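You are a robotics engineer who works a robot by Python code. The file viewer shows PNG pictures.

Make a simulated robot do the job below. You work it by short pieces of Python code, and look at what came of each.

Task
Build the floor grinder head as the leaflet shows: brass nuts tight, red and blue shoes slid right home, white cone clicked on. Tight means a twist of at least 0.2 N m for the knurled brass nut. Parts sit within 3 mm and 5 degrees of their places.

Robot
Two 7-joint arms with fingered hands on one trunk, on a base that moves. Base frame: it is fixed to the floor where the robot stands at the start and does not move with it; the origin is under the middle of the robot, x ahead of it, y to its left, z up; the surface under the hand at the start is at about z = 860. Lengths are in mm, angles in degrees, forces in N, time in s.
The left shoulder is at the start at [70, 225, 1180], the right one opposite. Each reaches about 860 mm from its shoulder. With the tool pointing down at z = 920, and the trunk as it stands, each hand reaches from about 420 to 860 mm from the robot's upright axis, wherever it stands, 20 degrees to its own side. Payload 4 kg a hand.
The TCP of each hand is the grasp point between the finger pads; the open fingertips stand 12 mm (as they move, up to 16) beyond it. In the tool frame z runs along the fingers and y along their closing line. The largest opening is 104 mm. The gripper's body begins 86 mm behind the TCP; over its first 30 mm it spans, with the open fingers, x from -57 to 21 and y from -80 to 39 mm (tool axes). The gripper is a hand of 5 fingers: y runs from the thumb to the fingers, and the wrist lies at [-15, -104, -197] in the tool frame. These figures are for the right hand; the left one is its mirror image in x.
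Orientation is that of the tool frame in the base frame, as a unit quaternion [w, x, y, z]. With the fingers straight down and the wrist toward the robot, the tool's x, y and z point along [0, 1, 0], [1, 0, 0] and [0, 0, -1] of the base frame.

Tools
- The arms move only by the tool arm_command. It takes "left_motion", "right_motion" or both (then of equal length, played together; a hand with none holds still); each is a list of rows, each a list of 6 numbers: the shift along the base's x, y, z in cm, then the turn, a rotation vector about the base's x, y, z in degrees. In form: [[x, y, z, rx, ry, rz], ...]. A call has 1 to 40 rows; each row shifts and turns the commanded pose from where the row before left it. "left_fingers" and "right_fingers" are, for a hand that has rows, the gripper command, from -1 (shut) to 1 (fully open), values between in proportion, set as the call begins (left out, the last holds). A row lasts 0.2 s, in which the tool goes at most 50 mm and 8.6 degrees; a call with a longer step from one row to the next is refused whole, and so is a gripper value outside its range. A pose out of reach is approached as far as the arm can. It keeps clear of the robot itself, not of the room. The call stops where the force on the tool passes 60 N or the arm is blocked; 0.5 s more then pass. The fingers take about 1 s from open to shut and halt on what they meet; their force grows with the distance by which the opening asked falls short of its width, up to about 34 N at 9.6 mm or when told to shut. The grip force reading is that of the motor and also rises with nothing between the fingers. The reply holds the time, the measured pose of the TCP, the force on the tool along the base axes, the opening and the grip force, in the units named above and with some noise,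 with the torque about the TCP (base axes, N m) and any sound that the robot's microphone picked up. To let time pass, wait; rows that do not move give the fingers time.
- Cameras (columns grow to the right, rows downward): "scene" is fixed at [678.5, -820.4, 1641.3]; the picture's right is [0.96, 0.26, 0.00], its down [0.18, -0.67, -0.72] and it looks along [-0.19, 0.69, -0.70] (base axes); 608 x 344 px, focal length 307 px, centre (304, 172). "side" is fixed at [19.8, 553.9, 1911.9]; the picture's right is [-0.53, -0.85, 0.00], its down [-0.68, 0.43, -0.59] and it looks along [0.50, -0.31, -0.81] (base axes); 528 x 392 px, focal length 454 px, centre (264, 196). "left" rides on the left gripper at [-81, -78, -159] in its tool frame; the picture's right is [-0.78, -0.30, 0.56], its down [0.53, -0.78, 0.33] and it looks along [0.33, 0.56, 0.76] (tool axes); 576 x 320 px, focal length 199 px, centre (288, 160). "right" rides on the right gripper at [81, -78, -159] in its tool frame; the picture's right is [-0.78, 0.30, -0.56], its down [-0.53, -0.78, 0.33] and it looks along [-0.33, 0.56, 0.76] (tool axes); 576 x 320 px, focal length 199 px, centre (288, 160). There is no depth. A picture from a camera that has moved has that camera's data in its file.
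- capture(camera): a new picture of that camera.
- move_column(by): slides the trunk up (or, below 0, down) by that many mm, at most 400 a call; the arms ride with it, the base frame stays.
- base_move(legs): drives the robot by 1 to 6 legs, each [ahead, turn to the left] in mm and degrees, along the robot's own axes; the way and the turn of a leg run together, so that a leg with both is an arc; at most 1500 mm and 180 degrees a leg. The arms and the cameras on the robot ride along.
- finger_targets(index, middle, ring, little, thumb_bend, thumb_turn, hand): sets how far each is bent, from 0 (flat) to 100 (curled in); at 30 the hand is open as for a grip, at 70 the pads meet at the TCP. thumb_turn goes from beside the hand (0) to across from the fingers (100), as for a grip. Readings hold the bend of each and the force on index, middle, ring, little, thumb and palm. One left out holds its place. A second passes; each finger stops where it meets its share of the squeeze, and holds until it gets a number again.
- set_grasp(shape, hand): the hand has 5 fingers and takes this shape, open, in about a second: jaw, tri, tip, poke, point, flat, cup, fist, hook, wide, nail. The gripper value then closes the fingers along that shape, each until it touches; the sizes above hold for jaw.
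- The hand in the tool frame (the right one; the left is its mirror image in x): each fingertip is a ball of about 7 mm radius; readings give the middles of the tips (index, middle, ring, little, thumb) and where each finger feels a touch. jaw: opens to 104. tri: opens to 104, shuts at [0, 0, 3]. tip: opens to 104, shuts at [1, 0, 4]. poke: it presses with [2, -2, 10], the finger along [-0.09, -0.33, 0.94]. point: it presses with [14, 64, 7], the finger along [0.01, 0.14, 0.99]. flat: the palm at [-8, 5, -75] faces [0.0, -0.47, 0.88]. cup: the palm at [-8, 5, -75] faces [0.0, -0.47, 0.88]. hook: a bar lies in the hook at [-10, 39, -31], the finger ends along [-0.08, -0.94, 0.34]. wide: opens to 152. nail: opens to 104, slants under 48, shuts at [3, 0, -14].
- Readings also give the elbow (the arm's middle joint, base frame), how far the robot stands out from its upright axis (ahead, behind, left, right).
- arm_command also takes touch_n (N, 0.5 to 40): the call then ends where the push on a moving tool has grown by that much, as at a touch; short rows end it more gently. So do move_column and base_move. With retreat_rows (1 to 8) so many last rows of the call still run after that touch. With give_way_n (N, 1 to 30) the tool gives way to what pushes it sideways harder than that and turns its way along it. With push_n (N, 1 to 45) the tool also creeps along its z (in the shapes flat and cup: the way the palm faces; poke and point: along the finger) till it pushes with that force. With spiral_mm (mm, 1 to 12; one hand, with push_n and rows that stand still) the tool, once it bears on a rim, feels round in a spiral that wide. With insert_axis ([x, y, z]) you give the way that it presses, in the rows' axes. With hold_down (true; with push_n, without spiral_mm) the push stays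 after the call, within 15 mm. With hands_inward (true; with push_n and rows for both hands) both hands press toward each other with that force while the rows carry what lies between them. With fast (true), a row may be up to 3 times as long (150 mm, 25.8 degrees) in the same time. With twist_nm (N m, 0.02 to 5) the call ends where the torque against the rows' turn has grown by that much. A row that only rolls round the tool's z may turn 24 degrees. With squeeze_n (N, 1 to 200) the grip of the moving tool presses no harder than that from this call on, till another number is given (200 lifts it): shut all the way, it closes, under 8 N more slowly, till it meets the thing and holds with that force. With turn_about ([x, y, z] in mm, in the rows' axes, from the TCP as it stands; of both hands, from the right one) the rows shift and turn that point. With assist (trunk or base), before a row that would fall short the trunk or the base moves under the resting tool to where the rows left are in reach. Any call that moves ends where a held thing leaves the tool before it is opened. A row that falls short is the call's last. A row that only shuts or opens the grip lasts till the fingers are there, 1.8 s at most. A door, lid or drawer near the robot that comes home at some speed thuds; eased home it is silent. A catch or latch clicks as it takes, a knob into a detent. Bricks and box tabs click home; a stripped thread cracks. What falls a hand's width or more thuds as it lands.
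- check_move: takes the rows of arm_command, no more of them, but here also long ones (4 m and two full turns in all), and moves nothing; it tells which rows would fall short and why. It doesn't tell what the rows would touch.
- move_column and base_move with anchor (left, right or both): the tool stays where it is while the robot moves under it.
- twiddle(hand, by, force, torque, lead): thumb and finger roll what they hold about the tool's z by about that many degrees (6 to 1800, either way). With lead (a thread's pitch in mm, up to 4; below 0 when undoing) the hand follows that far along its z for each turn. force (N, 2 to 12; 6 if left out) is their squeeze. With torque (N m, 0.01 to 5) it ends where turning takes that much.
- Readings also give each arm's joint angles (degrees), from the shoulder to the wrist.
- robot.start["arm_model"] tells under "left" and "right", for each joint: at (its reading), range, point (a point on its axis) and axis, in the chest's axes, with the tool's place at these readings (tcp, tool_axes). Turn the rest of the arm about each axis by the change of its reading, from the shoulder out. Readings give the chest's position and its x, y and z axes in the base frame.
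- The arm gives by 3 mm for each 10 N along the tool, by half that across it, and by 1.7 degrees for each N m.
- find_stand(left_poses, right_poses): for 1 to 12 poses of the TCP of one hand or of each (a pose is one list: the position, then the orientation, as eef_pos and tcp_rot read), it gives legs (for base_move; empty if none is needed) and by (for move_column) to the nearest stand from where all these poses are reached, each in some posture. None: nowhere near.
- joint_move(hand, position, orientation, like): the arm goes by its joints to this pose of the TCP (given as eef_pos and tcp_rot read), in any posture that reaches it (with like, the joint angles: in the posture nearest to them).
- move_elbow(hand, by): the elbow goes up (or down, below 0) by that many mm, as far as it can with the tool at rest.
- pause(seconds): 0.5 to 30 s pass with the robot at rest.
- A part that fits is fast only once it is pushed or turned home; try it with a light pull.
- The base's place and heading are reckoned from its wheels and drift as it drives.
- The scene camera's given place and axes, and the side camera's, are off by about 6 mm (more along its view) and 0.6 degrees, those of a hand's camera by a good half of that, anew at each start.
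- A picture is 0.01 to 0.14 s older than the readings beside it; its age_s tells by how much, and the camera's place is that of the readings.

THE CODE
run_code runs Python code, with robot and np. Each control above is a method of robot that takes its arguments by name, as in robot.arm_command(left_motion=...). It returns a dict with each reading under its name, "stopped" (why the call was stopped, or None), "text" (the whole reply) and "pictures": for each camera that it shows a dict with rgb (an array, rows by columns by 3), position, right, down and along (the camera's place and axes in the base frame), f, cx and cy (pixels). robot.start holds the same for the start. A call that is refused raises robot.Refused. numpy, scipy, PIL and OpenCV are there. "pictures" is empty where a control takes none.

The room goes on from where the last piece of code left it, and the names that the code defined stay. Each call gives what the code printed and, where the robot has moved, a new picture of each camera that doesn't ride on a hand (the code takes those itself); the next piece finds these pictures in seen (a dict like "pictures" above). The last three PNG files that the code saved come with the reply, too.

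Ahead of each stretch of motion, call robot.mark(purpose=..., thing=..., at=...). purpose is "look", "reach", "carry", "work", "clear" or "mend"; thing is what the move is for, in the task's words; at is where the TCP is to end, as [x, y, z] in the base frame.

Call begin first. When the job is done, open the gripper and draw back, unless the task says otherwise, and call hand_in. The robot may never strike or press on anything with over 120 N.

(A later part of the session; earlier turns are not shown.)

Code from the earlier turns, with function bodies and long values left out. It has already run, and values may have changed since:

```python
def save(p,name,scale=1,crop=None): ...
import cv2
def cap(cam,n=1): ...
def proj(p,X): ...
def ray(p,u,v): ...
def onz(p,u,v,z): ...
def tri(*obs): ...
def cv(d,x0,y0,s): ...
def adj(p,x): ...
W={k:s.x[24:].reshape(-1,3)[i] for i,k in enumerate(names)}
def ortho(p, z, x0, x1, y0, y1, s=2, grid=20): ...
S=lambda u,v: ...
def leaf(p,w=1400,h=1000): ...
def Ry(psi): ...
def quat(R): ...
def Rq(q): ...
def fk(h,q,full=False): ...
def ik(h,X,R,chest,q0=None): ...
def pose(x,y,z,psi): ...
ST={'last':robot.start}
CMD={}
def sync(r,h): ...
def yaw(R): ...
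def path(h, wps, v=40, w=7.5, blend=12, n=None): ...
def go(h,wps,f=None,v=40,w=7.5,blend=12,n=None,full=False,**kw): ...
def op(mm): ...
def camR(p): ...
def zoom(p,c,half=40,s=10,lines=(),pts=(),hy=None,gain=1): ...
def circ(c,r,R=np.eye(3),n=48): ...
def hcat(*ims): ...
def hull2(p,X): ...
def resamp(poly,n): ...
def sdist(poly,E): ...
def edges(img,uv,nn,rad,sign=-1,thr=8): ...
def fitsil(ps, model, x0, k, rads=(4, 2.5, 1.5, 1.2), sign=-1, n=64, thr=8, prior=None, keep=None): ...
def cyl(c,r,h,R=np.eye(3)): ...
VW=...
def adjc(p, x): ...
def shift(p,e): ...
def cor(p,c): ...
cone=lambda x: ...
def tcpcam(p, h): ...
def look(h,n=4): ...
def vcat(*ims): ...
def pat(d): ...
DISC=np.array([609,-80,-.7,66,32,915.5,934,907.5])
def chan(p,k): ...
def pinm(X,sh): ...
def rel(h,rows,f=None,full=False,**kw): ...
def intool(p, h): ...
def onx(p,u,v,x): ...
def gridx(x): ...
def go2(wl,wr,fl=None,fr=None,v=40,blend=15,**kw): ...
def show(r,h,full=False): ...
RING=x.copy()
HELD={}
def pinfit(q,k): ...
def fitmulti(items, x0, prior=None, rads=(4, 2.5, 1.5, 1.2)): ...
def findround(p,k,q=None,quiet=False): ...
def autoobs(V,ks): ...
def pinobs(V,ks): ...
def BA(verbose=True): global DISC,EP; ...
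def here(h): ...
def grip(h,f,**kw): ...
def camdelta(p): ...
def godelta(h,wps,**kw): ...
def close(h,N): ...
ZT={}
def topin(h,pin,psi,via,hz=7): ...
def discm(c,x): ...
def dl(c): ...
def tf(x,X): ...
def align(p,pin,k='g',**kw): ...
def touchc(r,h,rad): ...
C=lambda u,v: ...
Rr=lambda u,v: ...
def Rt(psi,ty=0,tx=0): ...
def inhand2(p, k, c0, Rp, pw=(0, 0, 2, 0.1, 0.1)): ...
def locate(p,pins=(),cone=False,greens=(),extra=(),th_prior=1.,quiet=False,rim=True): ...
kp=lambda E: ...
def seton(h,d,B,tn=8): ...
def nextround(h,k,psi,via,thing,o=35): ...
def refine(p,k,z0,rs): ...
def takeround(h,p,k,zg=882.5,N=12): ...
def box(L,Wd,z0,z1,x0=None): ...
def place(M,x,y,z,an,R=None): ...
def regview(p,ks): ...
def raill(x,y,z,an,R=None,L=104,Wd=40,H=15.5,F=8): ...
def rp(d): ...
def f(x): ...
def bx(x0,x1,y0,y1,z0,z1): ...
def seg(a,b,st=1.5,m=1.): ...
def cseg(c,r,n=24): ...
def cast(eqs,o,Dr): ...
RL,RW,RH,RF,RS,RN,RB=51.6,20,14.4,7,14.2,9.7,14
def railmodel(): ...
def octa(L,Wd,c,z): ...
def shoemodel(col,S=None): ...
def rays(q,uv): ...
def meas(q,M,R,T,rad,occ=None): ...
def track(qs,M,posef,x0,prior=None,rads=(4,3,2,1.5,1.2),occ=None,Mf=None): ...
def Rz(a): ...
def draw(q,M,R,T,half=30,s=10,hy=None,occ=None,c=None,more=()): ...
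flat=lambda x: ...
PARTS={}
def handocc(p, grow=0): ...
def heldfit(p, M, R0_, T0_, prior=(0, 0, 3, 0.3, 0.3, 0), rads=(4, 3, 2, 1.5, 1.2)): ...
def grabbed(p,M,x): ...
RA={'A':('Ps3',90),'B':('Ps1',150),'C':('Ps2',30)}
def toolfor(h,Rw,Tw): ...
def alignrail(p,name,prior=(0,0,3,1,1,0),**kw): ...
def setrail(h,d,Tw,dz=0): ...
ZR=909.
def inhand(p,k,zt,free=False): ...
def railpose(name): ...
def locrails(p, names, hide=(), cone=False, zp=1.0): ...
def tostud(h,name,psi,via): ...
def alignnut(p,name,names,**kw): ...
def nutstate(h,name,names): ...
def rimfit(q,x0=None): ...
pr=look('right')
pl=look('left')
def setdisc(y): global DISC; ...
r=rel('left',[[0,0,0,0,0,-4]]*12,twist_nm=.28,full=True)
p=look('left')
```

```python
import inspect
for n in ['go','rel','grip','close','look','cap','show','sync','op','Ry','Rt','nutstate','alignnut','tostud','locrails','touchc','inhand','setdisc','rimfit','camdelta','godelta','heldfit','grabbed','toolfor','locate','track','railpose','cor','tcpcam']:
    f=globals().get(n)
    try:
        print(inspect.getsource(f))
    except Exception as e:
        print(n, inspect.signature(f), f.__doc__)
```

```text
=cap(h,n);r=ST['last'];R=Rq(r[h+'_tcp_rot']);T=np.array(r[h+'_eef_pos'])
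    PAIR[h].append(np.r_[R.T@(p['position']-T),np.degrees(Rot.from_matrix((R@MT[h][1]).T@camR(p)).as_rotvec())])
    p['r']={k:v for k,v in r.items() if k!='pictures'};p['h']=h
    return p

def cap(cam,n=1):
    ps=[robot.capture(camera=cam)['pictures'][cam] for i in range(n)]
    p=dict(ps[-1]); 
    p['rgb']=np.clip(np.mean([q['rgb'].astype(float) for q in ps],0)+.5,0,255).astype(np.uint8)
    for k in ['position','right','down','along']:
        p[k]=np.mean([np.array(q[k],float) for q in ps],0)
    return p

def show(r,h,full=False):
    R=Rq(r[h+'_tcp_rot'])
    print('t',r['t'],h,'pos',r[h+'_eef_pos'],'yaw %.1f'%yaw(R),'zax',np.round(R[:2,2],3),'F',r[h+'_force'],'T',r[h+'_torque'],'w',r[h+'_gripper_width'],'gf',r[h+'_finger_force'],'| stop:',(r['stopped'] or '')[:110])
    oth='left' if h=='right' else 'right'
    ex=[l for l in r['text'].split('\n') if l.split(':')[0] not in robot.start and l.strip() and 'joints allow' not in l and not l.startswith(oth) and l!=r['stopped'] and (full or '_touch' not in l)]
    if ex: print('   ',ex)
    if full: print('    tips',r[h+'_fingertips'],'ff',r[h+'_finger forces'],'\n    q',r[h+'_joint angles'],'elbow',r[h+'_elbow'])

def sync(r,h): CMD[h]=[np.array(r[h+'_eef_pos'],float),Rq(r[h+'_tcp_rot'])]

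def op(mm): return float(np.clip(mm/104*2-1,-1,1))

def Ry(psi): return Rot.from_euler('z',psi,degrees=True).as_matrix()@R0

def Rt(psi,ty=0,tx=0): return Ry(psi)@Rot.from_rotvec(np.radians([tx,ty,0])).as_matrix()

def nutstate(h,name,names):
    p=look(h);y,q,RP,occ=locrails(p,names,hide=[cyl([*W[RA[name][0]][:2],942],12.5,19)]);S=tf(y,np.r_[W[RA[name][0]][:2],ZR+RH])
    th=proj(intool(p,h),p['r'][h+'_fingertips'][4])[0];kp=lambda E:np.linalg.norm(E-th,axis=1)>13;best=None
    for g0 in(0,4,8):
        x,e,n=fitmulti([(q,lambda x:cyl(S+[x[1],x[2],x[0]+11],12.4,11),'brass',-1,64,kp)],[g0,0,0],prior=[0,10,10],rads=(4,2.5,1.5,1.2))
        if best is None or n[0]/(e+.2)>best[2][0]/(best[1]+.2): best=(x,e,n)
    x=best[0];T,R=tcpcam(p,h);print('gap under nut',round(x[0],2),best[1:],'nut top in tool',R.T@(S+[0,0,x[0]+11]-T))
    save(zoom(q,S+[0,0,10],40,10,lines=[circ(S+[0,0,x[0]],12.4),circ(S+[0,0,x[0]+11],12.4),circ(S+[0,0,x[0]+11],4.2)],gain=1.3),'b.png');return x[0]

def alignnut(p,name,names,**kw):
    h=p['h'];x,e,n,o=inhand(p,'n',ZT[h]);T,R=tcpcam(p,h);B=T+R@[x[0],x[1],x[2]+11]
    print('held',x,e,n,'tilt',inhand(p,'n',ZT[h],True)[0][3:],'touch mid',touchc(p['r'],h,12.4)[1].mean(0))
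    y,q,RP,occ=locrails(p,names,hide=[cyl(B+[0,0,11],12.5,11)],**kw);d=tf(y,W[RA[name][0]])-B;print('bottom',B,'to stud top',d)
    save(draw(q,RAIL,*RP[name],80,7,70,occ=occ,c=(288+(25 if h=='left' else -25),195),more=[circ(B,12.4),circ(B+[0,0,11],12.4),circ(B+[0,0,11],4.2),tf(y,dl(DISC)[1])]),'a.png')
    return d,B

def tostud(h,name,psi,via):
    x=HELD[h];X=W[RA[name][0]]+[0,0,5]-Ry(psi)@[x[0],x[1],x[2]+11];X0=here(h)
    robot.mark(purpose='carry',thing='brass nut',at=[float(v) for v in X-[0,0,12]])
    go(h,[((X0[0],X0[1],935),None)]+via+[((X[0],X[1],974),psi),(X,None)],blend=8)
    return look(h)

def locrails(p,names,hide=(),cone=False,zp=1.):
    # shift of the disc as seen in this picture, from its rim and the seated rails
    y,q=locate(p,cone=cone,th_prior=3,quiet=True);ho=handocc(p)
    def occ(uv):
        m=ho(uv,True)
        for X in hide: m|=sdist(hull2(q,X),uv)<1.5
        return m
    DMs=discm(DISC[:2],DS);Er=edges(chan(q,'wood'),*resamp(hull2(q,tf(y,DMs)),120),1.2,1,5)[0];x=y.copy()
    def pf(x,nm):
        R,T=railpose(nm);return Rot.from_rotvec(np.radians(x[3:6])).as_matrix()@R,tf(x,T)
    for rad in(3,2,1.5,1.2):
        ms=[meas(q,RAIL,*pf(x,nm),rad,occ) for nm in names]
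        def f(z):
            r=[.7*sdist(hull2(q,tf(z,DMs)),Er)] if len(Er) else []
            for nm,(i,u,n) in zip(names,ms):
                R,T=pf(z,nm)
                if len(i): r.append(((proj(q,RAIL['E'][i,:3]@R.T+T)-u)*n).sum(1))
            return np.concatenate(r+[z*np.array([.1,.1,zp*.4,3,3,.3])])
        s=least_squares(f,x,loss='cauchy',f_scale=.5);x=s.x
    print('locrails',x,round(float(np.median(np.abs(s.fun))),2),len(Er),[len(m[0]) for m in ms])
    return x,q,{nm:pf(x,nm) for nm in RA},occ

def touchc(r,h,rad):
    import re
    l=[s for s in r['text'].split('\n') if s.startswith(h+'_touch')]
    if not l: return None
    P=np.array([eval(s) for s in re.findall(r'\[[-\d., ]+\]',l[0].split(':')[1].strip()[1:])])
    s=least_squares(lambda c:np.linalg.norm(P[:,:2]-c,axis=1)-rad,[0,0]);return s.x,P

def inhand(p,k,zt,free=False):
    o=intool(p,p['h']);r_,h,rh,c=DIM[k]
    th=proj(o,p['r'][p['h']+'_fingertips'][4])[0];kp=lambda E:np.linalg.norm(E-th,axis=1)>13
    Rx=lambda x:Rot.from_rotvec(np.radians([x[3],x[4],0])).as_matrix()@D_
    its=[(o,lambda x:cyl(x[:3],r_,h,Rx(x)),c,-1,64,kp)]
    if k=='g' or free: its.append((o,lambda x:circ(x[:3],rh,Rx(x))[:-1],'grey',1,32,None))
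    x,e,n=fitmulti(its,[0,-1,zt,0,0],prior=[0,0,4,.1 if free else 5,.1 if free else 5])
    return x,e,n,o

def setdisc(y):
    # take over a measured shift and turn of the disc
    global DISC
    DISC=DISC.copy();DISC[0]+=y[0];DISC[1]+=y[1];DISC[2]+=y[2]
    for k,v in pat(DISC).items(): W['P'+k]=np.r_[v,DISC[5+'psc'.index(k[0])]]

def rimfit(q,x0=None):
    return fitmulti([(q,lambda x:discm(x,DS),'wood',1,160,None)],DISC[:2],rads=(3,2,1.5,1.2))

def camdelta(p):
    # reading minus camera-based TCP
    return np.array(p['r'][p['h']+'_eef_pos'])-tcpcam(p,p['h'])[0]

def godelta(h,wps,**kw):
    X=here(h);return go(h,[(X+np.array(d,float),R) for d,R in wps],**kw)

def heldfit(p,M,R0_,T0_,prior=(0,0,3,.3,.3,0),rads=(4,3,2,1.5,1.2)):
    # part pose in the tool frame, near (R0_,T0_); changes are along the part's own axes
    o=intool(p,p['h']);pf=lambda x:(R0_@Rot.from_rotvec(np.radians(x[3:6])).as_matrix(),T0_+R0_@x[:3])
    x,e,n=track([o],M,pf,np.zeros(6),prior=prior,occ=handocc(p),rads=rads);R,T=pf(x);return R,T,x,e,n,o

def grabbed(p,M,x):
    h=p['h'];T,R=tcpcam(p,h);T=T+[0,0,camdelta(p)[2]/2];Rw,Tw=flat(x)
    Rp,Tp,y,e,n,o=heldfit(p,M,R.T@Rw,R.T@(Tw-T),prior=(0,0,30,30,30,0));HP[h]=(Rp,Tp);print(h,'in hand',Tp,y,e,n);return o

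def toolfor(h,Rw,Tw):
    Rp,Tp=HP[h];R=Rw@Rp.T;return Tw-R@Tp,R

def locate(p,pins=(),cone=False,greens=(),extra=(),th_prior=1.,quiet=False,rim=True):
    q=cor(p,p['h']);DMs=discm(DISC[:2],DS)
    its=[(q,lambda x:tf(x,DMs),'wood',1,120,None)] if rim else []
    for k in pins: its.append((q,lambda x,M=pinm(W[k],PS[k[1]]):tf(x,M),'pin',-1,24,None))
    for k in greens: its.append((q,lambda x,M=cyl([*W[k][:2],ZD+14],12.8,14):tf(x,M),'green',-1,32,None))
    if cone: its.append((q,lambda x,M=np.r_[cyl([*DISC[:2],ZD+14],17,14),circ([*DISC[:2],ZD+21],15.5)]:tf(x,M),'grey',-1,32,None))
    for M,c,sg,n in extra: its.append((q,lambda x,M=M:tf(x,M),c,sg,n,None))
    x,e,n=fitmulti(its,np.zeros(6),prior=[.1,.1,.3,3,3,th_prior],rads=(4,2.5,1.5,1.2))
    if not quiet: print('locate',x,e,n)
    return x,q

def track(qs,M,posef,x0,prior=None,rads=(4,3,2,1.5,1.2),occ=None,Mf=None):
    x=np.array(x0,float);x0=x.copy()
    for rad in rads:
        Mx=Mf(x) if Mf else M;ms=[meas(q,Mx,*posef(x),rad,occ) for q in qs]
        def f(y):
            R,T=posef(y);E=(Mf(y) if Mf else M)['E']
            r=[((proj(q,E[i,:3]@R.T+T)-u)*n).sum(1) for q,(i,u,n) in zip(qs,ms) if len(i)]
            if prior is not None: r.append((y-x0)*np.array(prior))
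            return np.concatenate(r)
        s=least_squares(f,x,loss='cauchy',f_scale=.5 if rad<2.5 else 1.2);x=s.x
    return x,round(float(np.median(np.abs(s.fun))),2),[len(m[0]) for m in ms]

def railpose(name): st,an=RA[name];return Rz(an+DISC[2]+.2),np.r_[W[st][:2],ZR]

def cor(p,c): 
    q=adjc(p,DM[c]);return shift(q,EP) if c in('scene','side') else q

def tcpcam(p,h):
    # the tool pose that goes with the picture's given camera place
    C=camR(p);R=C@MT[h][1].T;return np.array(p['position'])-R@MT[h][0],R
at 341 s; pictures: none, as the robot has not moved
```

```python
print(ST['last']['text'])
p=look('left');pS=cap('scene',3);pD=cap('side',3)
from PIL import Image
Image.fromarray(p['rgb']).resize((1152,640),Image.BICUBIC).save('a.png')
save(hcat([zoom(cor(pS,'scene'),np.array([640,-83,900.]),70,5),zoom(cor(pD,'side'),np.array([640,-83,900.]),70,5)]),'b.png')
print(DISC,W,RA,HELD,ZT,CMD)
```

```text
t: 341.3
left_eef_pos: [544.4, -78.0, 935.5]
left_tcp_rot: [-0.001, 0.889, 0.459, 0.003]
left_force: [0.9, 1.9, 1.0]
left_torque: [0.03, -0.02, 0.38]
left_gripper_width: 21.4
left_finger_force: 29.6
left_shape: tip
left_bend: [59.0, 100.0, 100.0, 100.0, 60.0, 97.0]
left_finger forces: [27.0, 0.1, 0.0, 0.0, 25.8, 0.0]
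left_fingertips: [[1.2, 19.8, 3.7], [8.7, -1.1, -58.8], [24.0, -3.1, -65.9], [37.2, -5.2, -69.9], [-9.7, -21.2, 3.3]]
left_touch: [[-2.0, 22.4, 11.7], -, -, -, [-5.1, -24.3, 11.6]]
left_joint angles: [80.2, 16.6, -90.1, 117.1, 46.1, -76.8, 68.3]
left_elbow: [504.7, 302.0, 1126.4]
right_eef_pos: [793.8, -193.9, 882.6]
right_tcp_rot: [-0.003, 0.61, 0.793, 0.0]
right_force: [0.1, -1.0, 1.0]
right_torque: [0.0, 0.01, 0.01]
right_gripper_width: 13.3
right_finger_force: 9.6
right_shape: tip
right_bend: [65.0, 100.0, 100.0, 100.0, 64.0, 100.0]
right_finger forces: [9.2, 0.1, 0.0, 0.0, 9.4, 0.0]
right_fingertips: [[0.4, 12.6, 3.9], [-9.0, -2.7, -58.2], [-24.6, -5.5, -65.5], [-37.5, -5.8, -70.2], [0.1, -15.6, 3.2]]
right_touch: [[1.1, 11.7, 4.2], -, -, -, [0.6, -12.9, 2.5]]
right_joint angles: [52.7, 30.3, -44.7, 78.8, 43.3, -68.6, 16.8]
right_elbow: [424.8, -380.6, 1020.7]
left joints allow a turn about the tool's z of: [220.0, -110.0]
trunk travel left (down, up): [-677.0, 263.0]
robot x, y, heading: [115.5, 4.2, 0.0]
stands out: [723.0, 270.0, 357.0, 460.0]
chest position: [117.5, 1.5, 1181.6]
chest axes: [[1.0, 0.001, -0.0002], [-0.001, 1.0, -0.0005], [0.0002, 0.0005, 1.0]]
stopped in row 4 (left hand): the torque grew by the amount asked; the commanded pose is now the measured one
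Traceback (most recent call last):
  File "code100", line 5, in <module>
    save(hcat([zoom(cor(pS,'scene'),np.array([640,-83,900.]),70,5),zoom(cor(pD,'side'),np.array([640,-83,900.]),70,5)]),'b.png')
         ~~~~^^^^^^^^^^^^^^^^^^^^^^^^^^^^^^^^^^^^^^^^^^^^^^^^^^^^^^^^^^^^^^^^^^^^^^^^^^^^^^^^^^^^^^^^^^^^^^^^^^^^^^^^^^
  File "code12", line 20, in hcat
    H=max(i.shape[0] for i in ims);return np.hstack([np.pad(i,((0,H-i.shape[0]),(0,4),(0,0))) for i in ims])
  File "code12", line 20, in <genexpr>
    H=max(i.shape[0] for i in ims);return np.hstack([np.pad(i,((0,H-i.shape[0]),(0,4),(0,0))) for i in ims])
          ^^^^^^^
AttributeError: 'list' object has no attribute 'shape'
at 341 s; pictures: a.png
```

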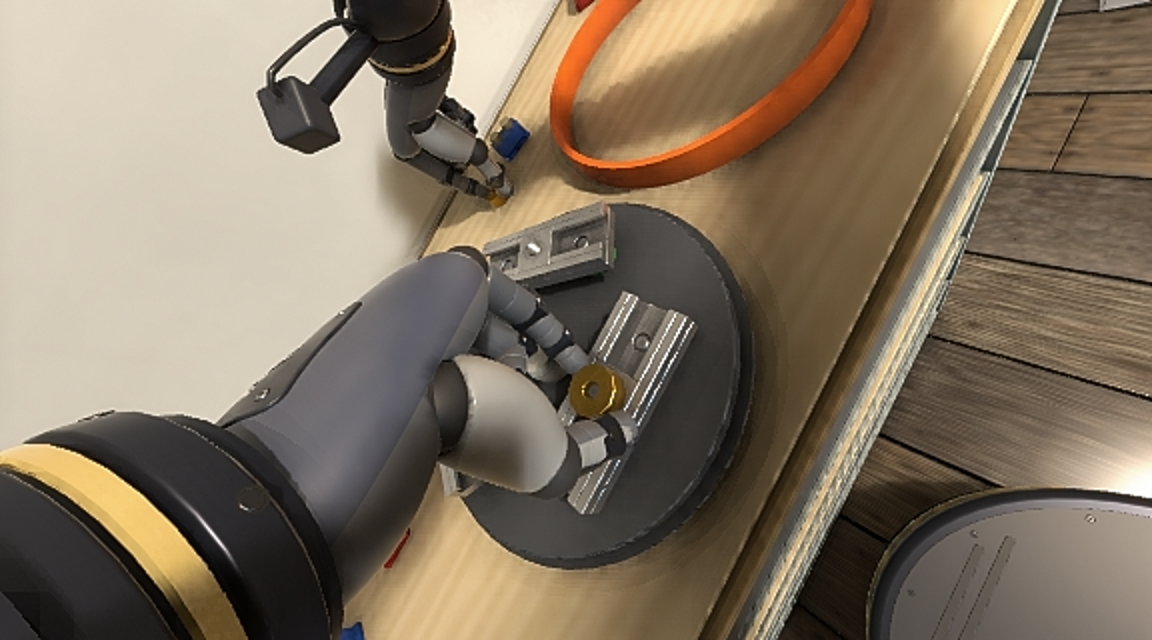

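```python
print(DISC,RA,HELD,ZT,CMD)
g=nutstate('left','A',['A','B','C'])
save(hcat(zoom(cor(pS,'scene'),np.array([640,-83,900.]),70,5),zoom(cor(pD,'side'),np.array([640,-83,900.]),70,5)),'c.png')
print(rimfit(dict(VW[0]['q'],rgb=pS['rgb'])),rimfit(dict(VW[1]['q'],rgb=pD['rgb'])))
print({k:np.round(v,1) for k,v in W.items()})
print(PARTS,RING)
p=look('left',8);save(zoom(p,(296,198),36,14,gain=1.2),'a.png')
```

```text
[609.688 -83.083  -0.32   66.06   31.996 915.363 932.286 907.517] {'A': ('Ps3', 90), 'B': ('Ps1', 150), 'C': ('Ps2', 30)} {'left': array([-1.532, -0.708,  0.32 ,  0.006, -0.001]), 'right': array([-0.19 , -1.932,  1.119, -0.002, -0.002])} {'left': np.float64(0.35668960497912394), 'right': np.float64(1.279070831707827)} {'left': [array([544.4, -78. , 935.5]), array([[ 0.579,  0.815,  0.004],
       [ 0.815, -0.579,  0.005],
       [ 0.006,  0.001, -1.   ]])], 'right': [array([ 793.7, -194. ,  882.2]), array([[-0.256,  0.967, -0.005],
       [ 0.967,  0.257,  0.004],
       [ 0.005, -0.004, -1.   ]])]}
locrails [-0.793  0.401 -0.493 -0.127 -0.83   0.097] 0.21 70 [118, 0, 220]
gap under nut 2.72 (0.25, [48]) nut top in tool [-4.722  0.364 -0.87 ]
(array([609.534, -82.715]), 0.18, [86]) (array([609.873, -82.834]), 0.14, [113])
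{'bFL': array([882. , 324.1, 870.6]), 'bNR': array([ 466.8, -490.1,  863.7]), 'c': array([610.8, -81.7, 906.4]), 'gA': array([524.7, 307.5, 884.4]), 'gB': array([814.1,  57.8, 884.4]), 'gC': array([861.8,  61.1, 884.4]), 'gD': array([ 837.9, -305.6,  884.3]), 'gE': array([ 490. , -365. ,  884.4]), 'gF': array([ 495.3, -441.4,  884.4]), 'nA': array([508.1, 247.2, 880.3]), 'nB': array([826.7, -80.1, 880.1]), 'nC': array([ 794. , -194.2,  880.3]), 'p1': array([616.8,  -8.5, 913.7]), 'p2': array([671.9, -41. , 913.7]), 'p3': array([ 671.2, -123.4,  913.7]), 'p4': array([ 615.4, -154.9,  913.7]), 'p5': array([ 544.4, -113.1,  913.7]), 'p6': array([545. , -49.1, 913.7]), 'r1': array([600.5, 146.7, 885.1]), 'r2': array([802.5, 241. , 885.2]), 'r3': array([771.7, -73.2, 885.1]), 's1': array([644.3, -24.8, 927.9]), 's2': array([ 643.3, -139.2,  927.9]), 's3': array([544.7, -81.1, 927.9]), 'Pc': array([609.7, -83.1, 907.5]), 'Ps1': array([643. , -26.1, 932.3]), 'Pp1': array([615.4,  -9.9, 915.4]), 'Pp2': array([670.7, -42.2, 915.4]), 'Ps2': array([ 642.4, -140.5,  932.3]), 'Pp3': array([ 670.2, -124.6,  915.4]), 'Pp4': array([ 614.6, -156.3,  915.4]), 'Ps3': array([543.6, -82.7, 932.3]), 'Pp5': array([ 543.5, -114.7,  915.4]), 'Pp6': array([543.8, -50.7, 915.4])}
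{'r1': array([600.119, 146.445,  74.102]), 'r2': array([801.58 , 240.461,  58.176]), 'r3': array([771.039, -73.527,  89.625]), 'red1': array([694.128, 114.663,  86.387]), 'blue1': array([670.898, 197.094, -17.592]), 'red2': array([830.001, -26.535,  77.692]), 'blue2': array([864.778, 152.54 ,  87.818]), 'blue3': array([ 817.473, -254.319,   75.12 ]), 'red3': array([ 830.975, -441.741,  131.022]), 'r2n': array([801.563, 240.392,  58.244]), 'r3n': array([771.775, -74.045,  89.858]), 'r1n': array([600.229, 145.612,  74.049])} [ 654.189 -342.728  121.144   24.567]
at 341 s; pictures: b.png, c.png, a.png
```

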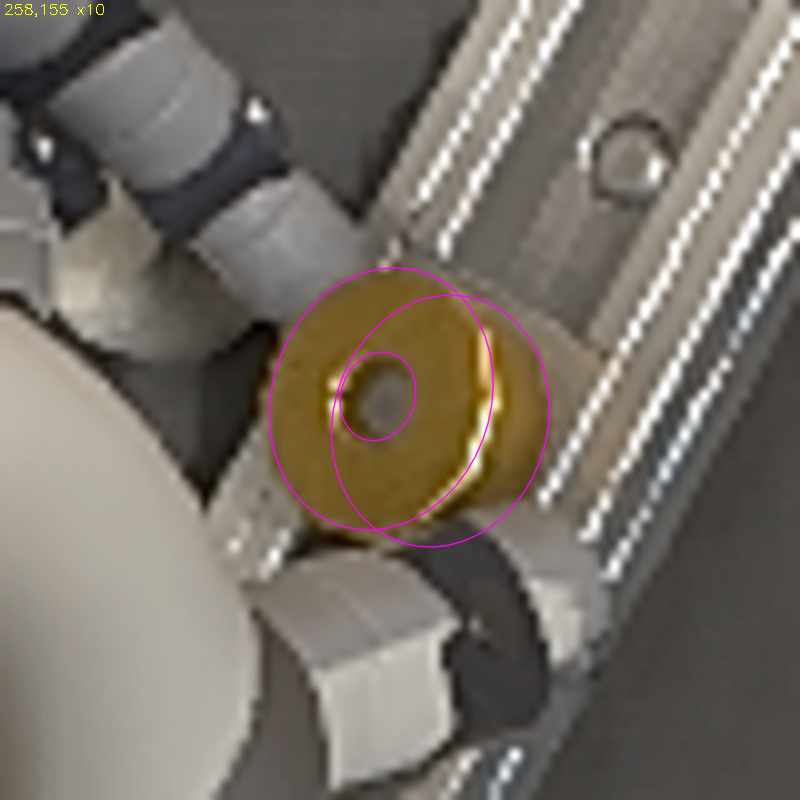

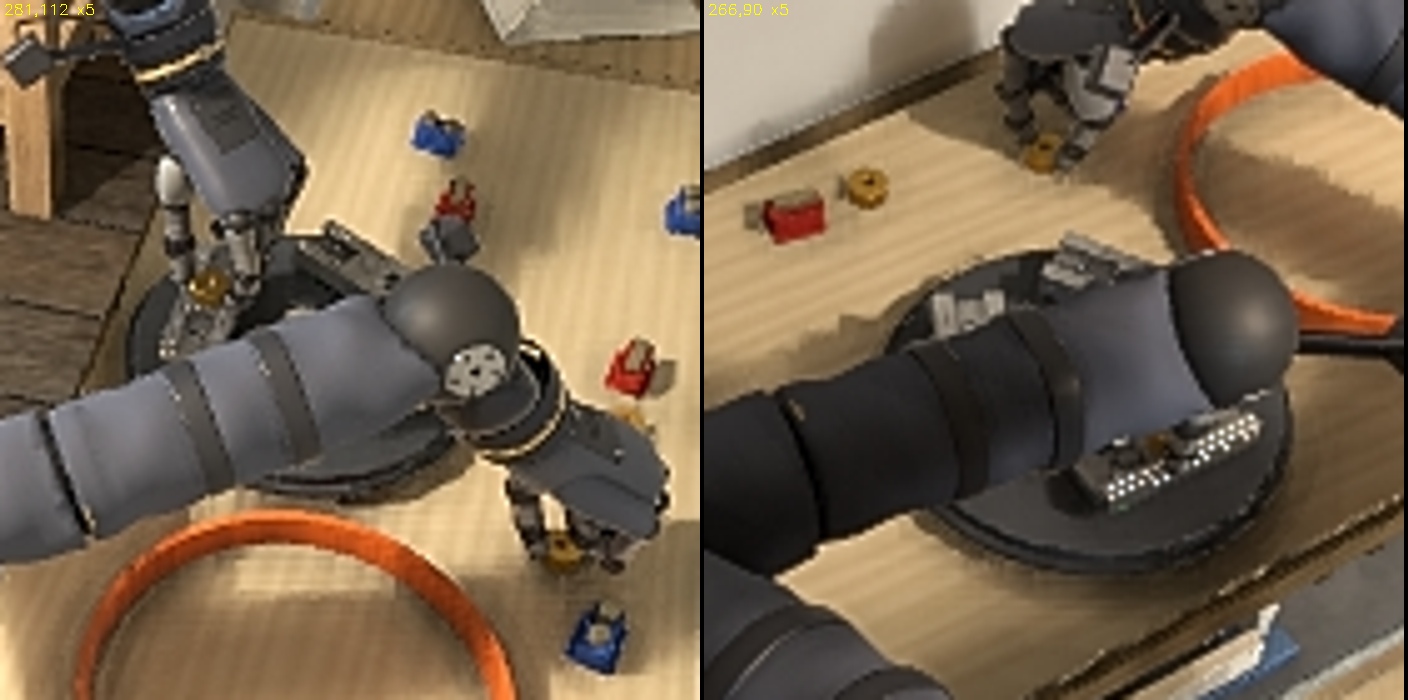

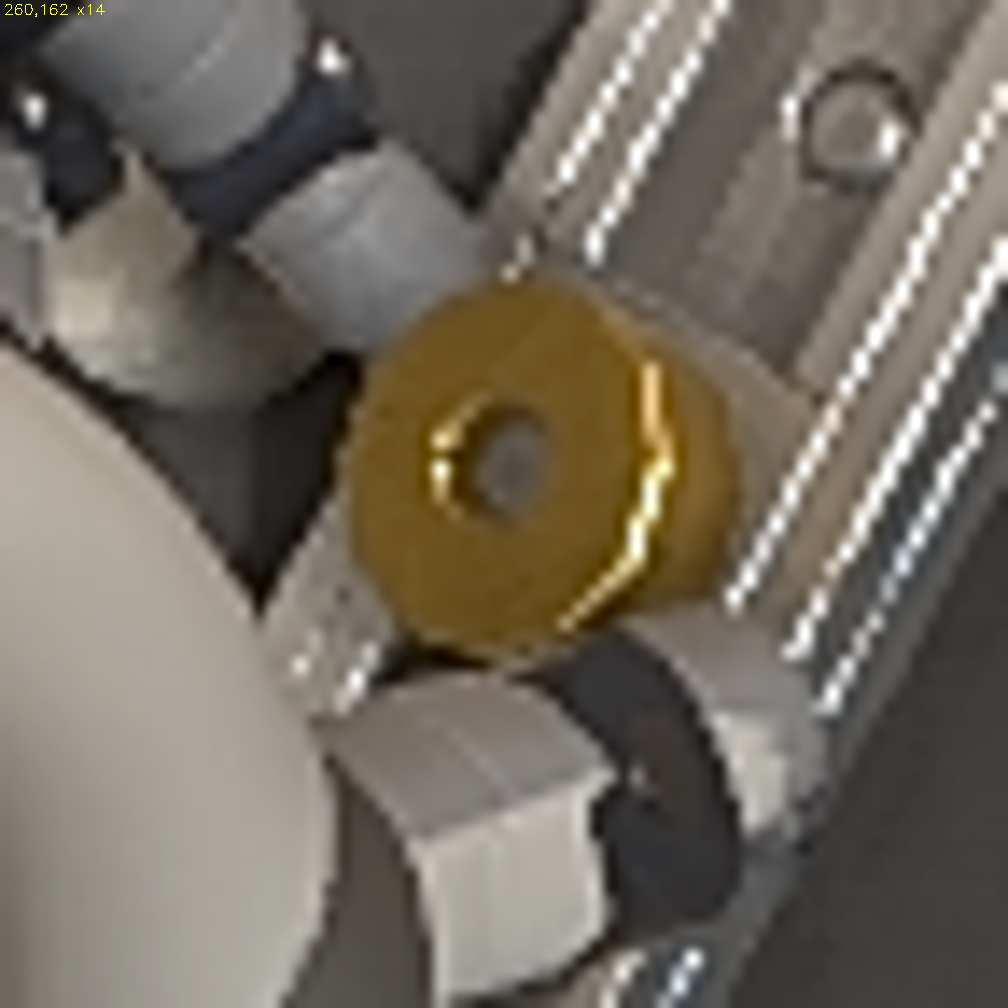

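```python
robot.mark(purpose='mend',thing='brass nut',at=[543.5,-82.7,935.5])
r=grip('left',op(36))
r=go('left',[((544,-80,940),-42),((543.5,-82.7,940),-84),((543.5,-82.7,935.5),-86)],v=12,blend=2,touch_n=8)
g=nutstate('left','A',['A','B','C'])
```

```text
t 342.6 left pos [543.2, -81.4, 935.5] yaw -36.2 zax [0.001 0.003] F [-2.0, -0.9, 0.6] T [0.0, 0.04, 0.08] w 38.1 gf 0.0 | stop: 
    ['left_mean force: [-0.16, 1.1, 0.45]']
t 344.6 left pos [544.4, -80.4, 936.1] yaw -85.8 zax [0.004 0.002] F [1.2, -0.3, 0.2] T [-0.07, -0.02, -0.02] w 35.8 gf 0.1 | stop: 
locrails [ 0.046  0.83   1.292  0.041  0.064 -0.687] 0.25 54 [159, 52, 5]
gap under nut 0.48 (0.28, [60]) nut top in tool [-2.024  1.508 -0.113]
at 345 s; pictures: scene, side, b.png
```

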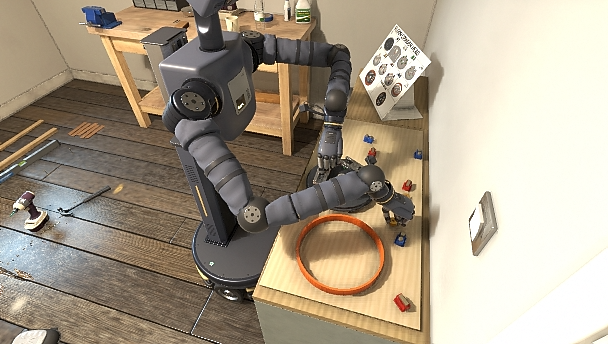

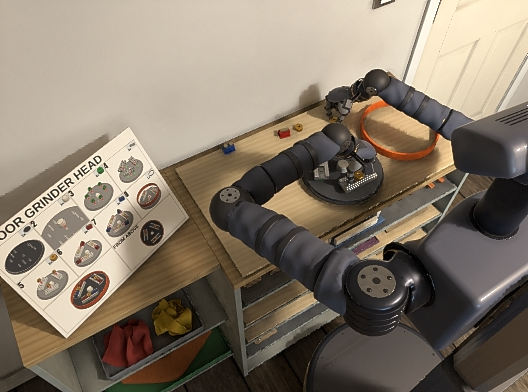

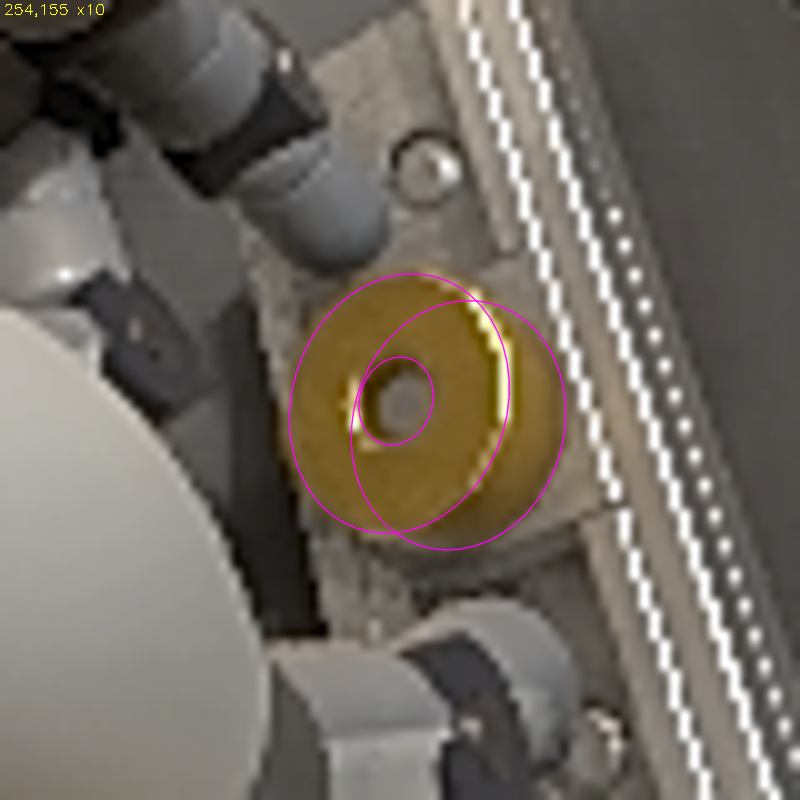

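```python
robot.mark(purpose='work',thing='brass nut',at=[544.,-82.,935.5])
r=close('left',30)
print(touchc(r,'left',12.4))
```

```text
t 346.1 left pos [546.2, -80.6, 935.2] yaw -85.8 zax [0.002 0.002] F [0.5, -0.2, -0.6] T [-0.02, 0.03, -0.04] w 19.5 gf 29.7 | stop: 
    ['left_mean force: [-0.06, -0.71, 0.38]', 'left_touch: [[1.0, 14.9, 4.7], -, -, -, [-0.4, -11.1, 1.6]]']
    tips [[0.6, 16.8, 4.4], [8.3, -4.3, -52.0], [25.2, -6.7, -60.5], [36.3, -7.2, -66.8], [2.3, -14.6, 1.8]] ff [25.2, 0.1, 0.0, 0.0, 18.1, 0.0] 
    q [82.5, 21.8, -89.8, 105.4, 84.1, -52.5, -2.7] elbow [496.6, 328.4, 1136.5]
(array([0.3, 1.9]), array([[  1. ,  14.9,   4.7],
       [ -0.4, -11.1,   1.6]]))
at 346 s; pictures: scene, side
```

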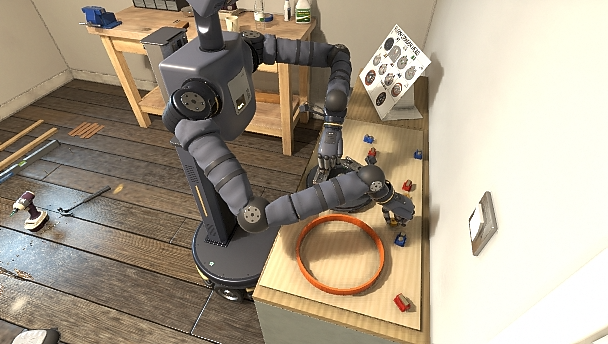

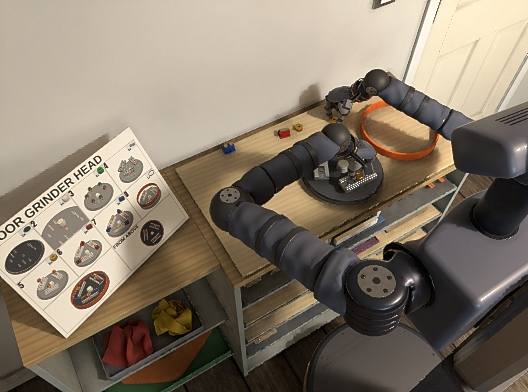

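```python
pb=look('left',6)
r=rel('left',[[0,0,0,0,0,-3]]*8,twist_nm=.28,turn_about=[0.4,-1.8,0],full=True)
print(r['text'][-300:])
pa=look('left',6)
save(hcat(zoom(pb,(296,198),36,9,gain=1.2),zoom(pa,(296,198),36,9,gain=1.2)),'a.png')
```

```text
t 348.2 left pos [551.0, -82.3, 935.4] yaw -109.6 zax [ 0.005 -0.007] F [8.9, -3.3, -0.1] T [0.02, -0.08, 0.25] w 18.0 gf 29.9 | stop: 
    ['left_touch: [[-2.0, 14.3, 3.9], -, -, -, [-4.6, -8.6, 3.4]]']
    tips [[0.6, 16.8, 4.4], [8.2, -1.9, -58.8], [24.8, -3.9, -64.7], [36.9, -4.5, -70.8], [-4.6, -13.2, 1.8]] ff [30.1, 0.0, 0.0, 0.0, 26.6, 0.1] 
    q [79.5, 17.9, -85.3, 94.3, 102.3, -61.5, -39.2] elbow [503.5, 310.5, 1125.3]
s allow a turn about the tool's z of: [140.0, -190.0]
trunk travel left (down, up): [-677.0, 263.0]
robot x, y, heading: [115.5, 4.2, 0.0]
stands out: [724.0, 270.0, 369.0, 461.0]
chest position: [118.5, -0.3, 1181.2]
chest axes: [[1.0, 0.001, -0.0015], [-0.001, 1.0, 0.0005], [0.0015, -0.0005, 1.0]]
at 348 s; pictures: scene, side, a.png
```

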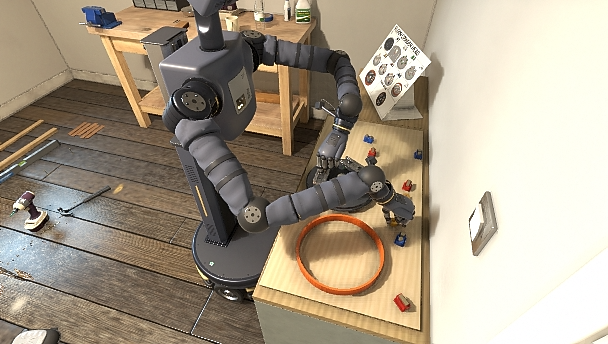

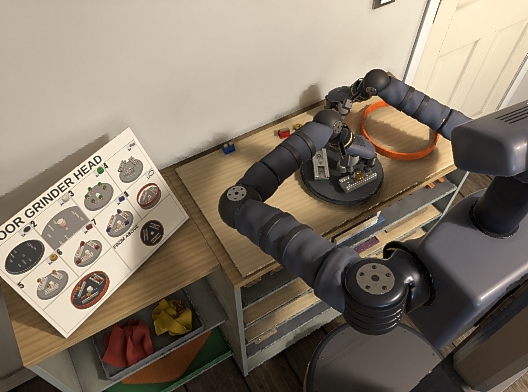

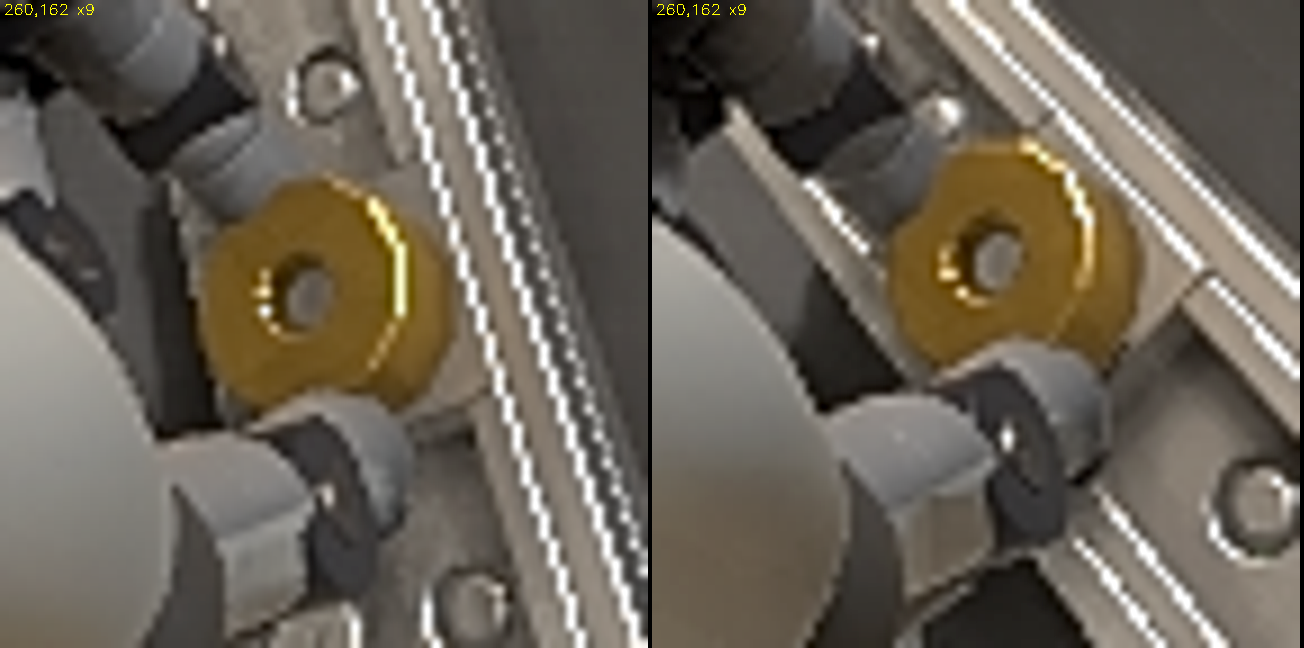

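```python
def wrench(h,n=8):
    rs=[robot.capture(camera='side') for i in range(n)]
    F=np.array([r[h+'_force'] for r in rs]);T=np.array([r[h+'_torque'] for r in rs])
    return F.mean(0),T.mean(0),T.std(0),rs[-1]
def nuttorque(h,n=8):
    F,T,sd,r=wrench(h,n);tc=touchc(r,h,12.4);c=tc[1].mean(0) if tc else np.zeros(3);o=Rq(r[h+'_tcp_rot'])@c
    tz=T[2]-np.cross(o/1000,F)[2];print('F',F.round(1),'T',T.round(3),'sd',sd.round(3),'touch',None if tc is None else tc[1].tolist(),'torque about nut %.3f'%tz,'t',r['t']);return tz
nuttorque('left');print(wrench('right')[:3])
```

```text
Traceback (most recent call last):
  File "code105", line 8, in <module>
    nuttorque('left');print(wrench('right')[:3])
    ~~~~~~~~~^^^^^^^^
  File "code105", line 6, in nuttorque
    F,T,sd,r=wrench(h,n);tc=touchc(r,h,12.4);c=tc[1].mean(0) if tc else np.zeros(3);o=Rq(r[h+'_tcp_rot'])@c
             ~~~~~~^^^^^
  File "code105", line 3, in wrench
    F=np.array([r[h+'_force'] for r in rs]);T=np.array([r[h+'_torque'] for r in rs])
                ~^^^^^^^^^^^^
KeyError: 'left_force'
at 348 s; pictures: none, as the robot has not moved
```

```python
def nuttorque(r,h):
    F=np.array(r[h+'_force']);T=np.array(r[h+'_torque']);tc=touchc(r,h,12.4);c=tc[1].mean(0) if tc else np.zeros(3);o=Rq(r[h+'_tcp_rot'])@c
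    tz=T[2]-np.cross(o/1000,F)[2];print('torque about nut %.3f'%tz,'touch',None if tc is None else tc[1].tolist());return tz
r=rel('left',[[.8,-.3,0,0,0,-2.5]]*4,twist_nm=.12,full=True);nuttorque(r,'left')
pc=look('left',6)
save(hcat(zoom(pa,(296,198),36,9,gain=1.2),zoom(pc,(296,198),36,9,gain=1.2)),'a.png')
```

```text
t 349.5 left pos [551.6, -83.6, 936.1] yaw -119.2 zax [ 0.006 -0.002] F [6.3, -3.7, 0.3] T [-0.06, -0.01, 0.25] w 17.6 gf 30.0 | stop: 
    ['left_touch: [[-3.7, 13.4, 2.6], -, -, -, [-5.1, -8.4, 1.4]]']
    tips [[-0.2, 16.1, 3.3], [8.2, -1.9, -58.8], [24.8, -3.9, -64.7], [36.9, -4.5, -70.8], [-4.8, -12.3, 2.5]] ff [28.7, 0.0, 0.0, 0.0, 22.2, 0.0] 
    q [79.3, 14.9, -84.6, 88.6, 107.4, -67.2, -51.5] elbow [506.2, 292.6, 1123.8]
torque about nut 0.231 touch [[-3.7, 13.4, 2.6], [-5.1, -8.4, 1.4]]
at 350 s; pictures: scene, side, a.png
```

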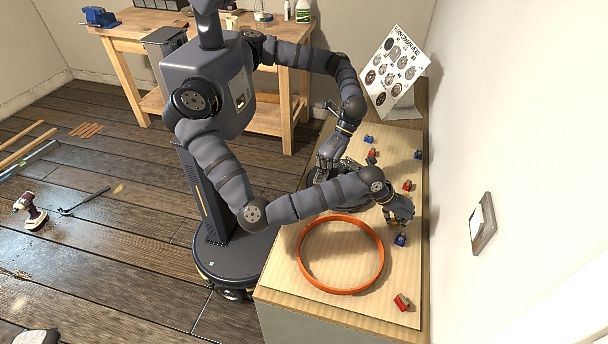

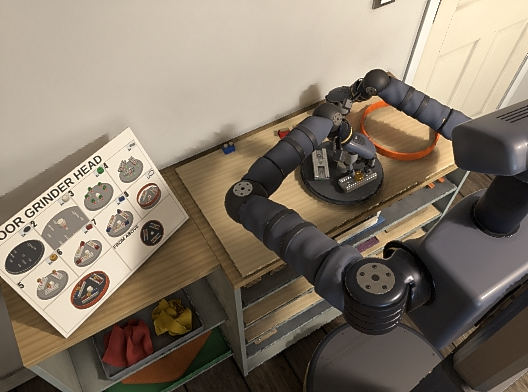

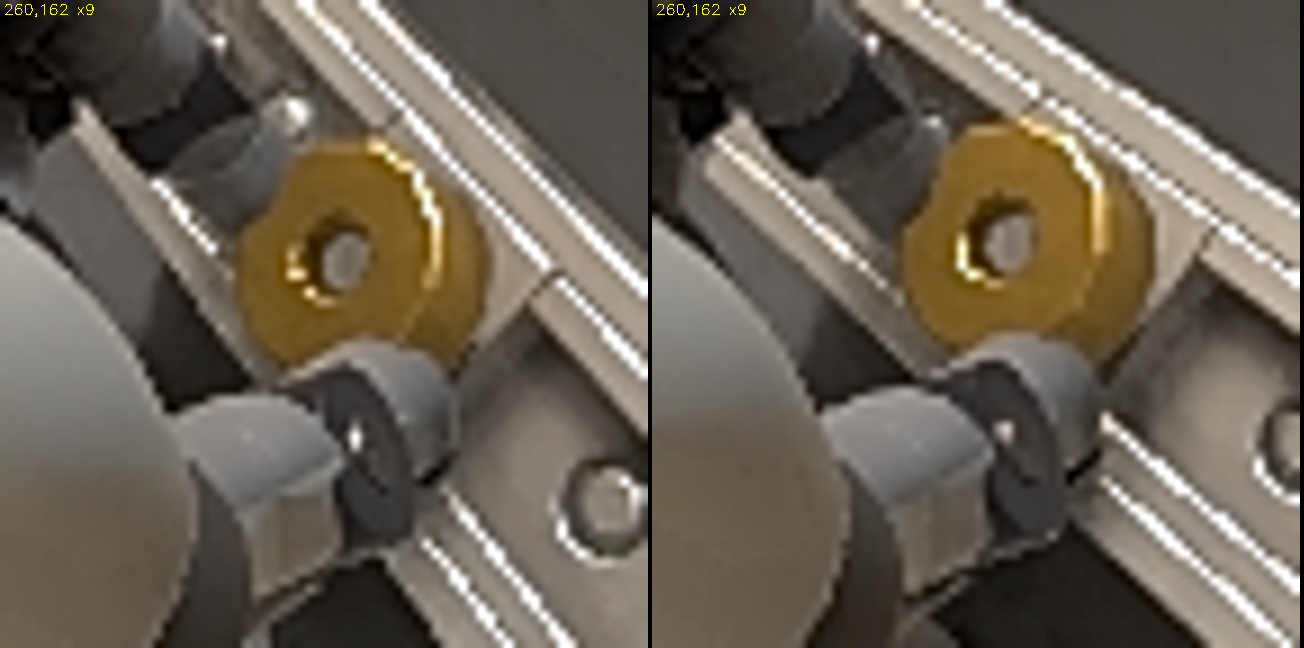

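```python
def topview(p,name,half=18,s=14,zt=11.3,names=('A','B','C')):
    y,q,RP,occ=locrails(p,list(names),hide=[cyl([*W[RA[name][0]][:2],942],12.5,19)]);S=tf(y,np.r_[W[RA[name][0]][:2],ZR+RH])+[0,0,zt]
    g=np.arange(-half*s,half*s)/s;X,Y=np.meshgrid(g,g)
    P=np.stack([S[0]-Y.ravel(),S[1]-X.ravel(),np.full(X.size,S[2])],1);uv=(proj(q,P)-.5).astype(np.float32).reshape(*X.shape,2)
    im=cv2.remap(q['rgb'],uv[...,0],uv[...,1],cv2.INTER_LANCZOS4);return im
save(vcat(hcat(topview(p,'A'),topview(pb,'A')),hcat(topview(pa,'A'),topview(pc,'A'))),'a.png')
```

```text
locrails [-0.802  0.401 -0.508 -0.146 -0.819  0.097] 0.21 70 [118, 0, 220]
locrails [-0.157  1.726  1.433 -0.008  0.014 -0.513] 0.27 53 [180, 55, 6]
locrails [-0.273  0.119 -0.768 -0.498  0.095 -0.705] 0.26 57 [203, 116, 0]
locrails [-0.981  0.478  4.922  0.295 -0.805 -0.975] 0.22 51 [204, 113, 0]
at 350 s; pictures: a.png
```

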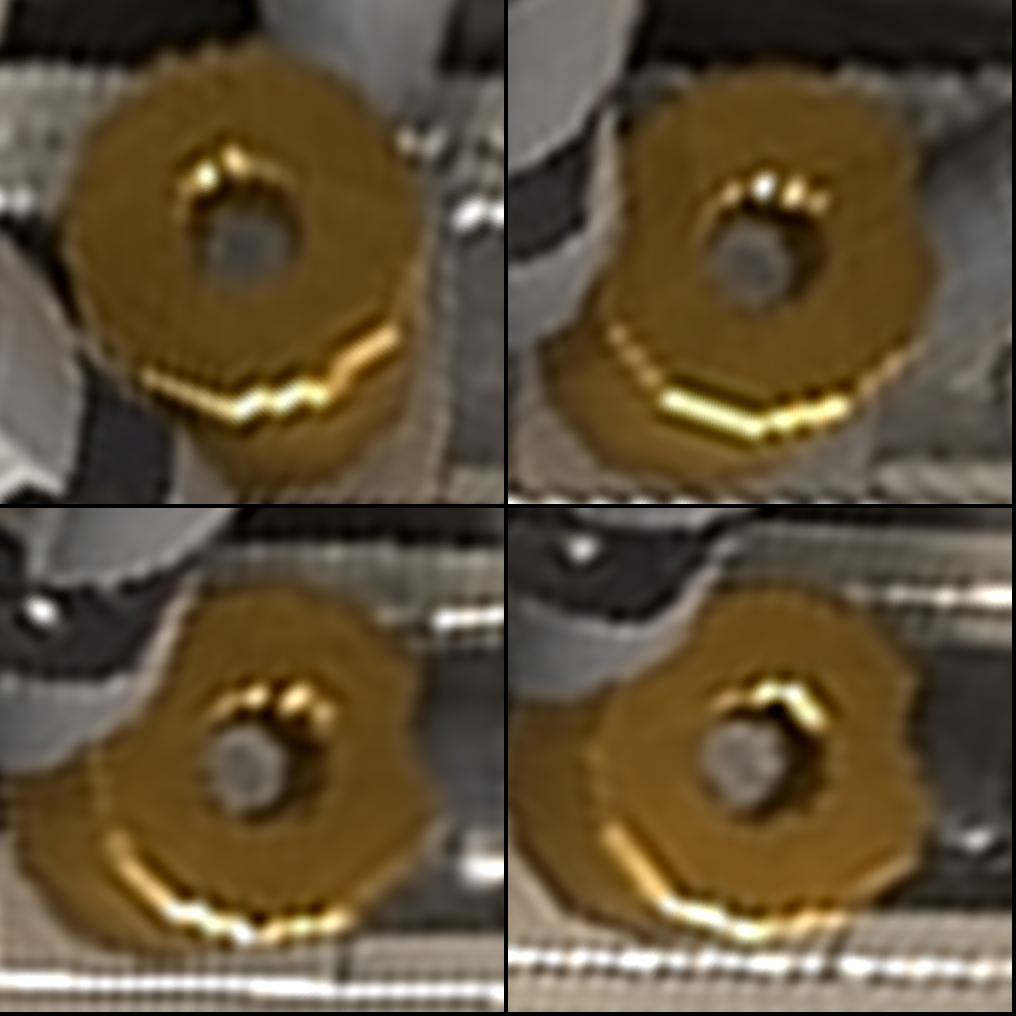

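```python
ex=CMD['left'][1][:,0]
r=rel('left',[[*(-.55*ex[:2]),0,0,0,-1]]*8,f=-1,squeeze_n=200,twist_nm=.08,touch_n=7,full=True);nuttorque(r,'left')
pd_=look('left',6)
save(hcat(topview(pc,'A'),topview(pd_,'A')),'a.png')
```

```text
t 350.2 left pos [552.2, -92.2, 934.6] yaw -119.4 zax [ 0.001 -0.011] F [-1.4, -13.8, -5.6] T [-0.02, -0.05, 0.06] w 9.6 gf 33.8 | stop: stopped in row 1 (left hand): the force on the tool changed by as much as was asked; the commanded pose now li
    ['left_touch: [[-2.0, 3.7, -0.6], -, -, -, -]']
    tips [[-2.0, 3.5, 1.7], [7.9, -0.3, -58.5], [24.8, -3.9, -64.7], [36.9, -4.5, -70.8], [4.9, 9.7, -6.6]] ff [23.5, 0.0, 0.1, 0.1, 0.0, 0.0] 
    q [78.9, 14.2, -84.4, 87.9, 107.6, -67.0, -52.1] elbow [505.4, 287.3, 1122.8]
torque about nut 0.014 touch [[-2.0, 3.7, -0.6]]
locrails [-0.981  0.478  4.922  0.295 -0.805 -0.975] 0.22 51 [204, 113, 0]
locrails [-1.916  6.158  0.882  1.698 -0.342 -3.305] 0.28 47 [205, 62, 0]
at 351 s; pictures: scene, side, a.png
```

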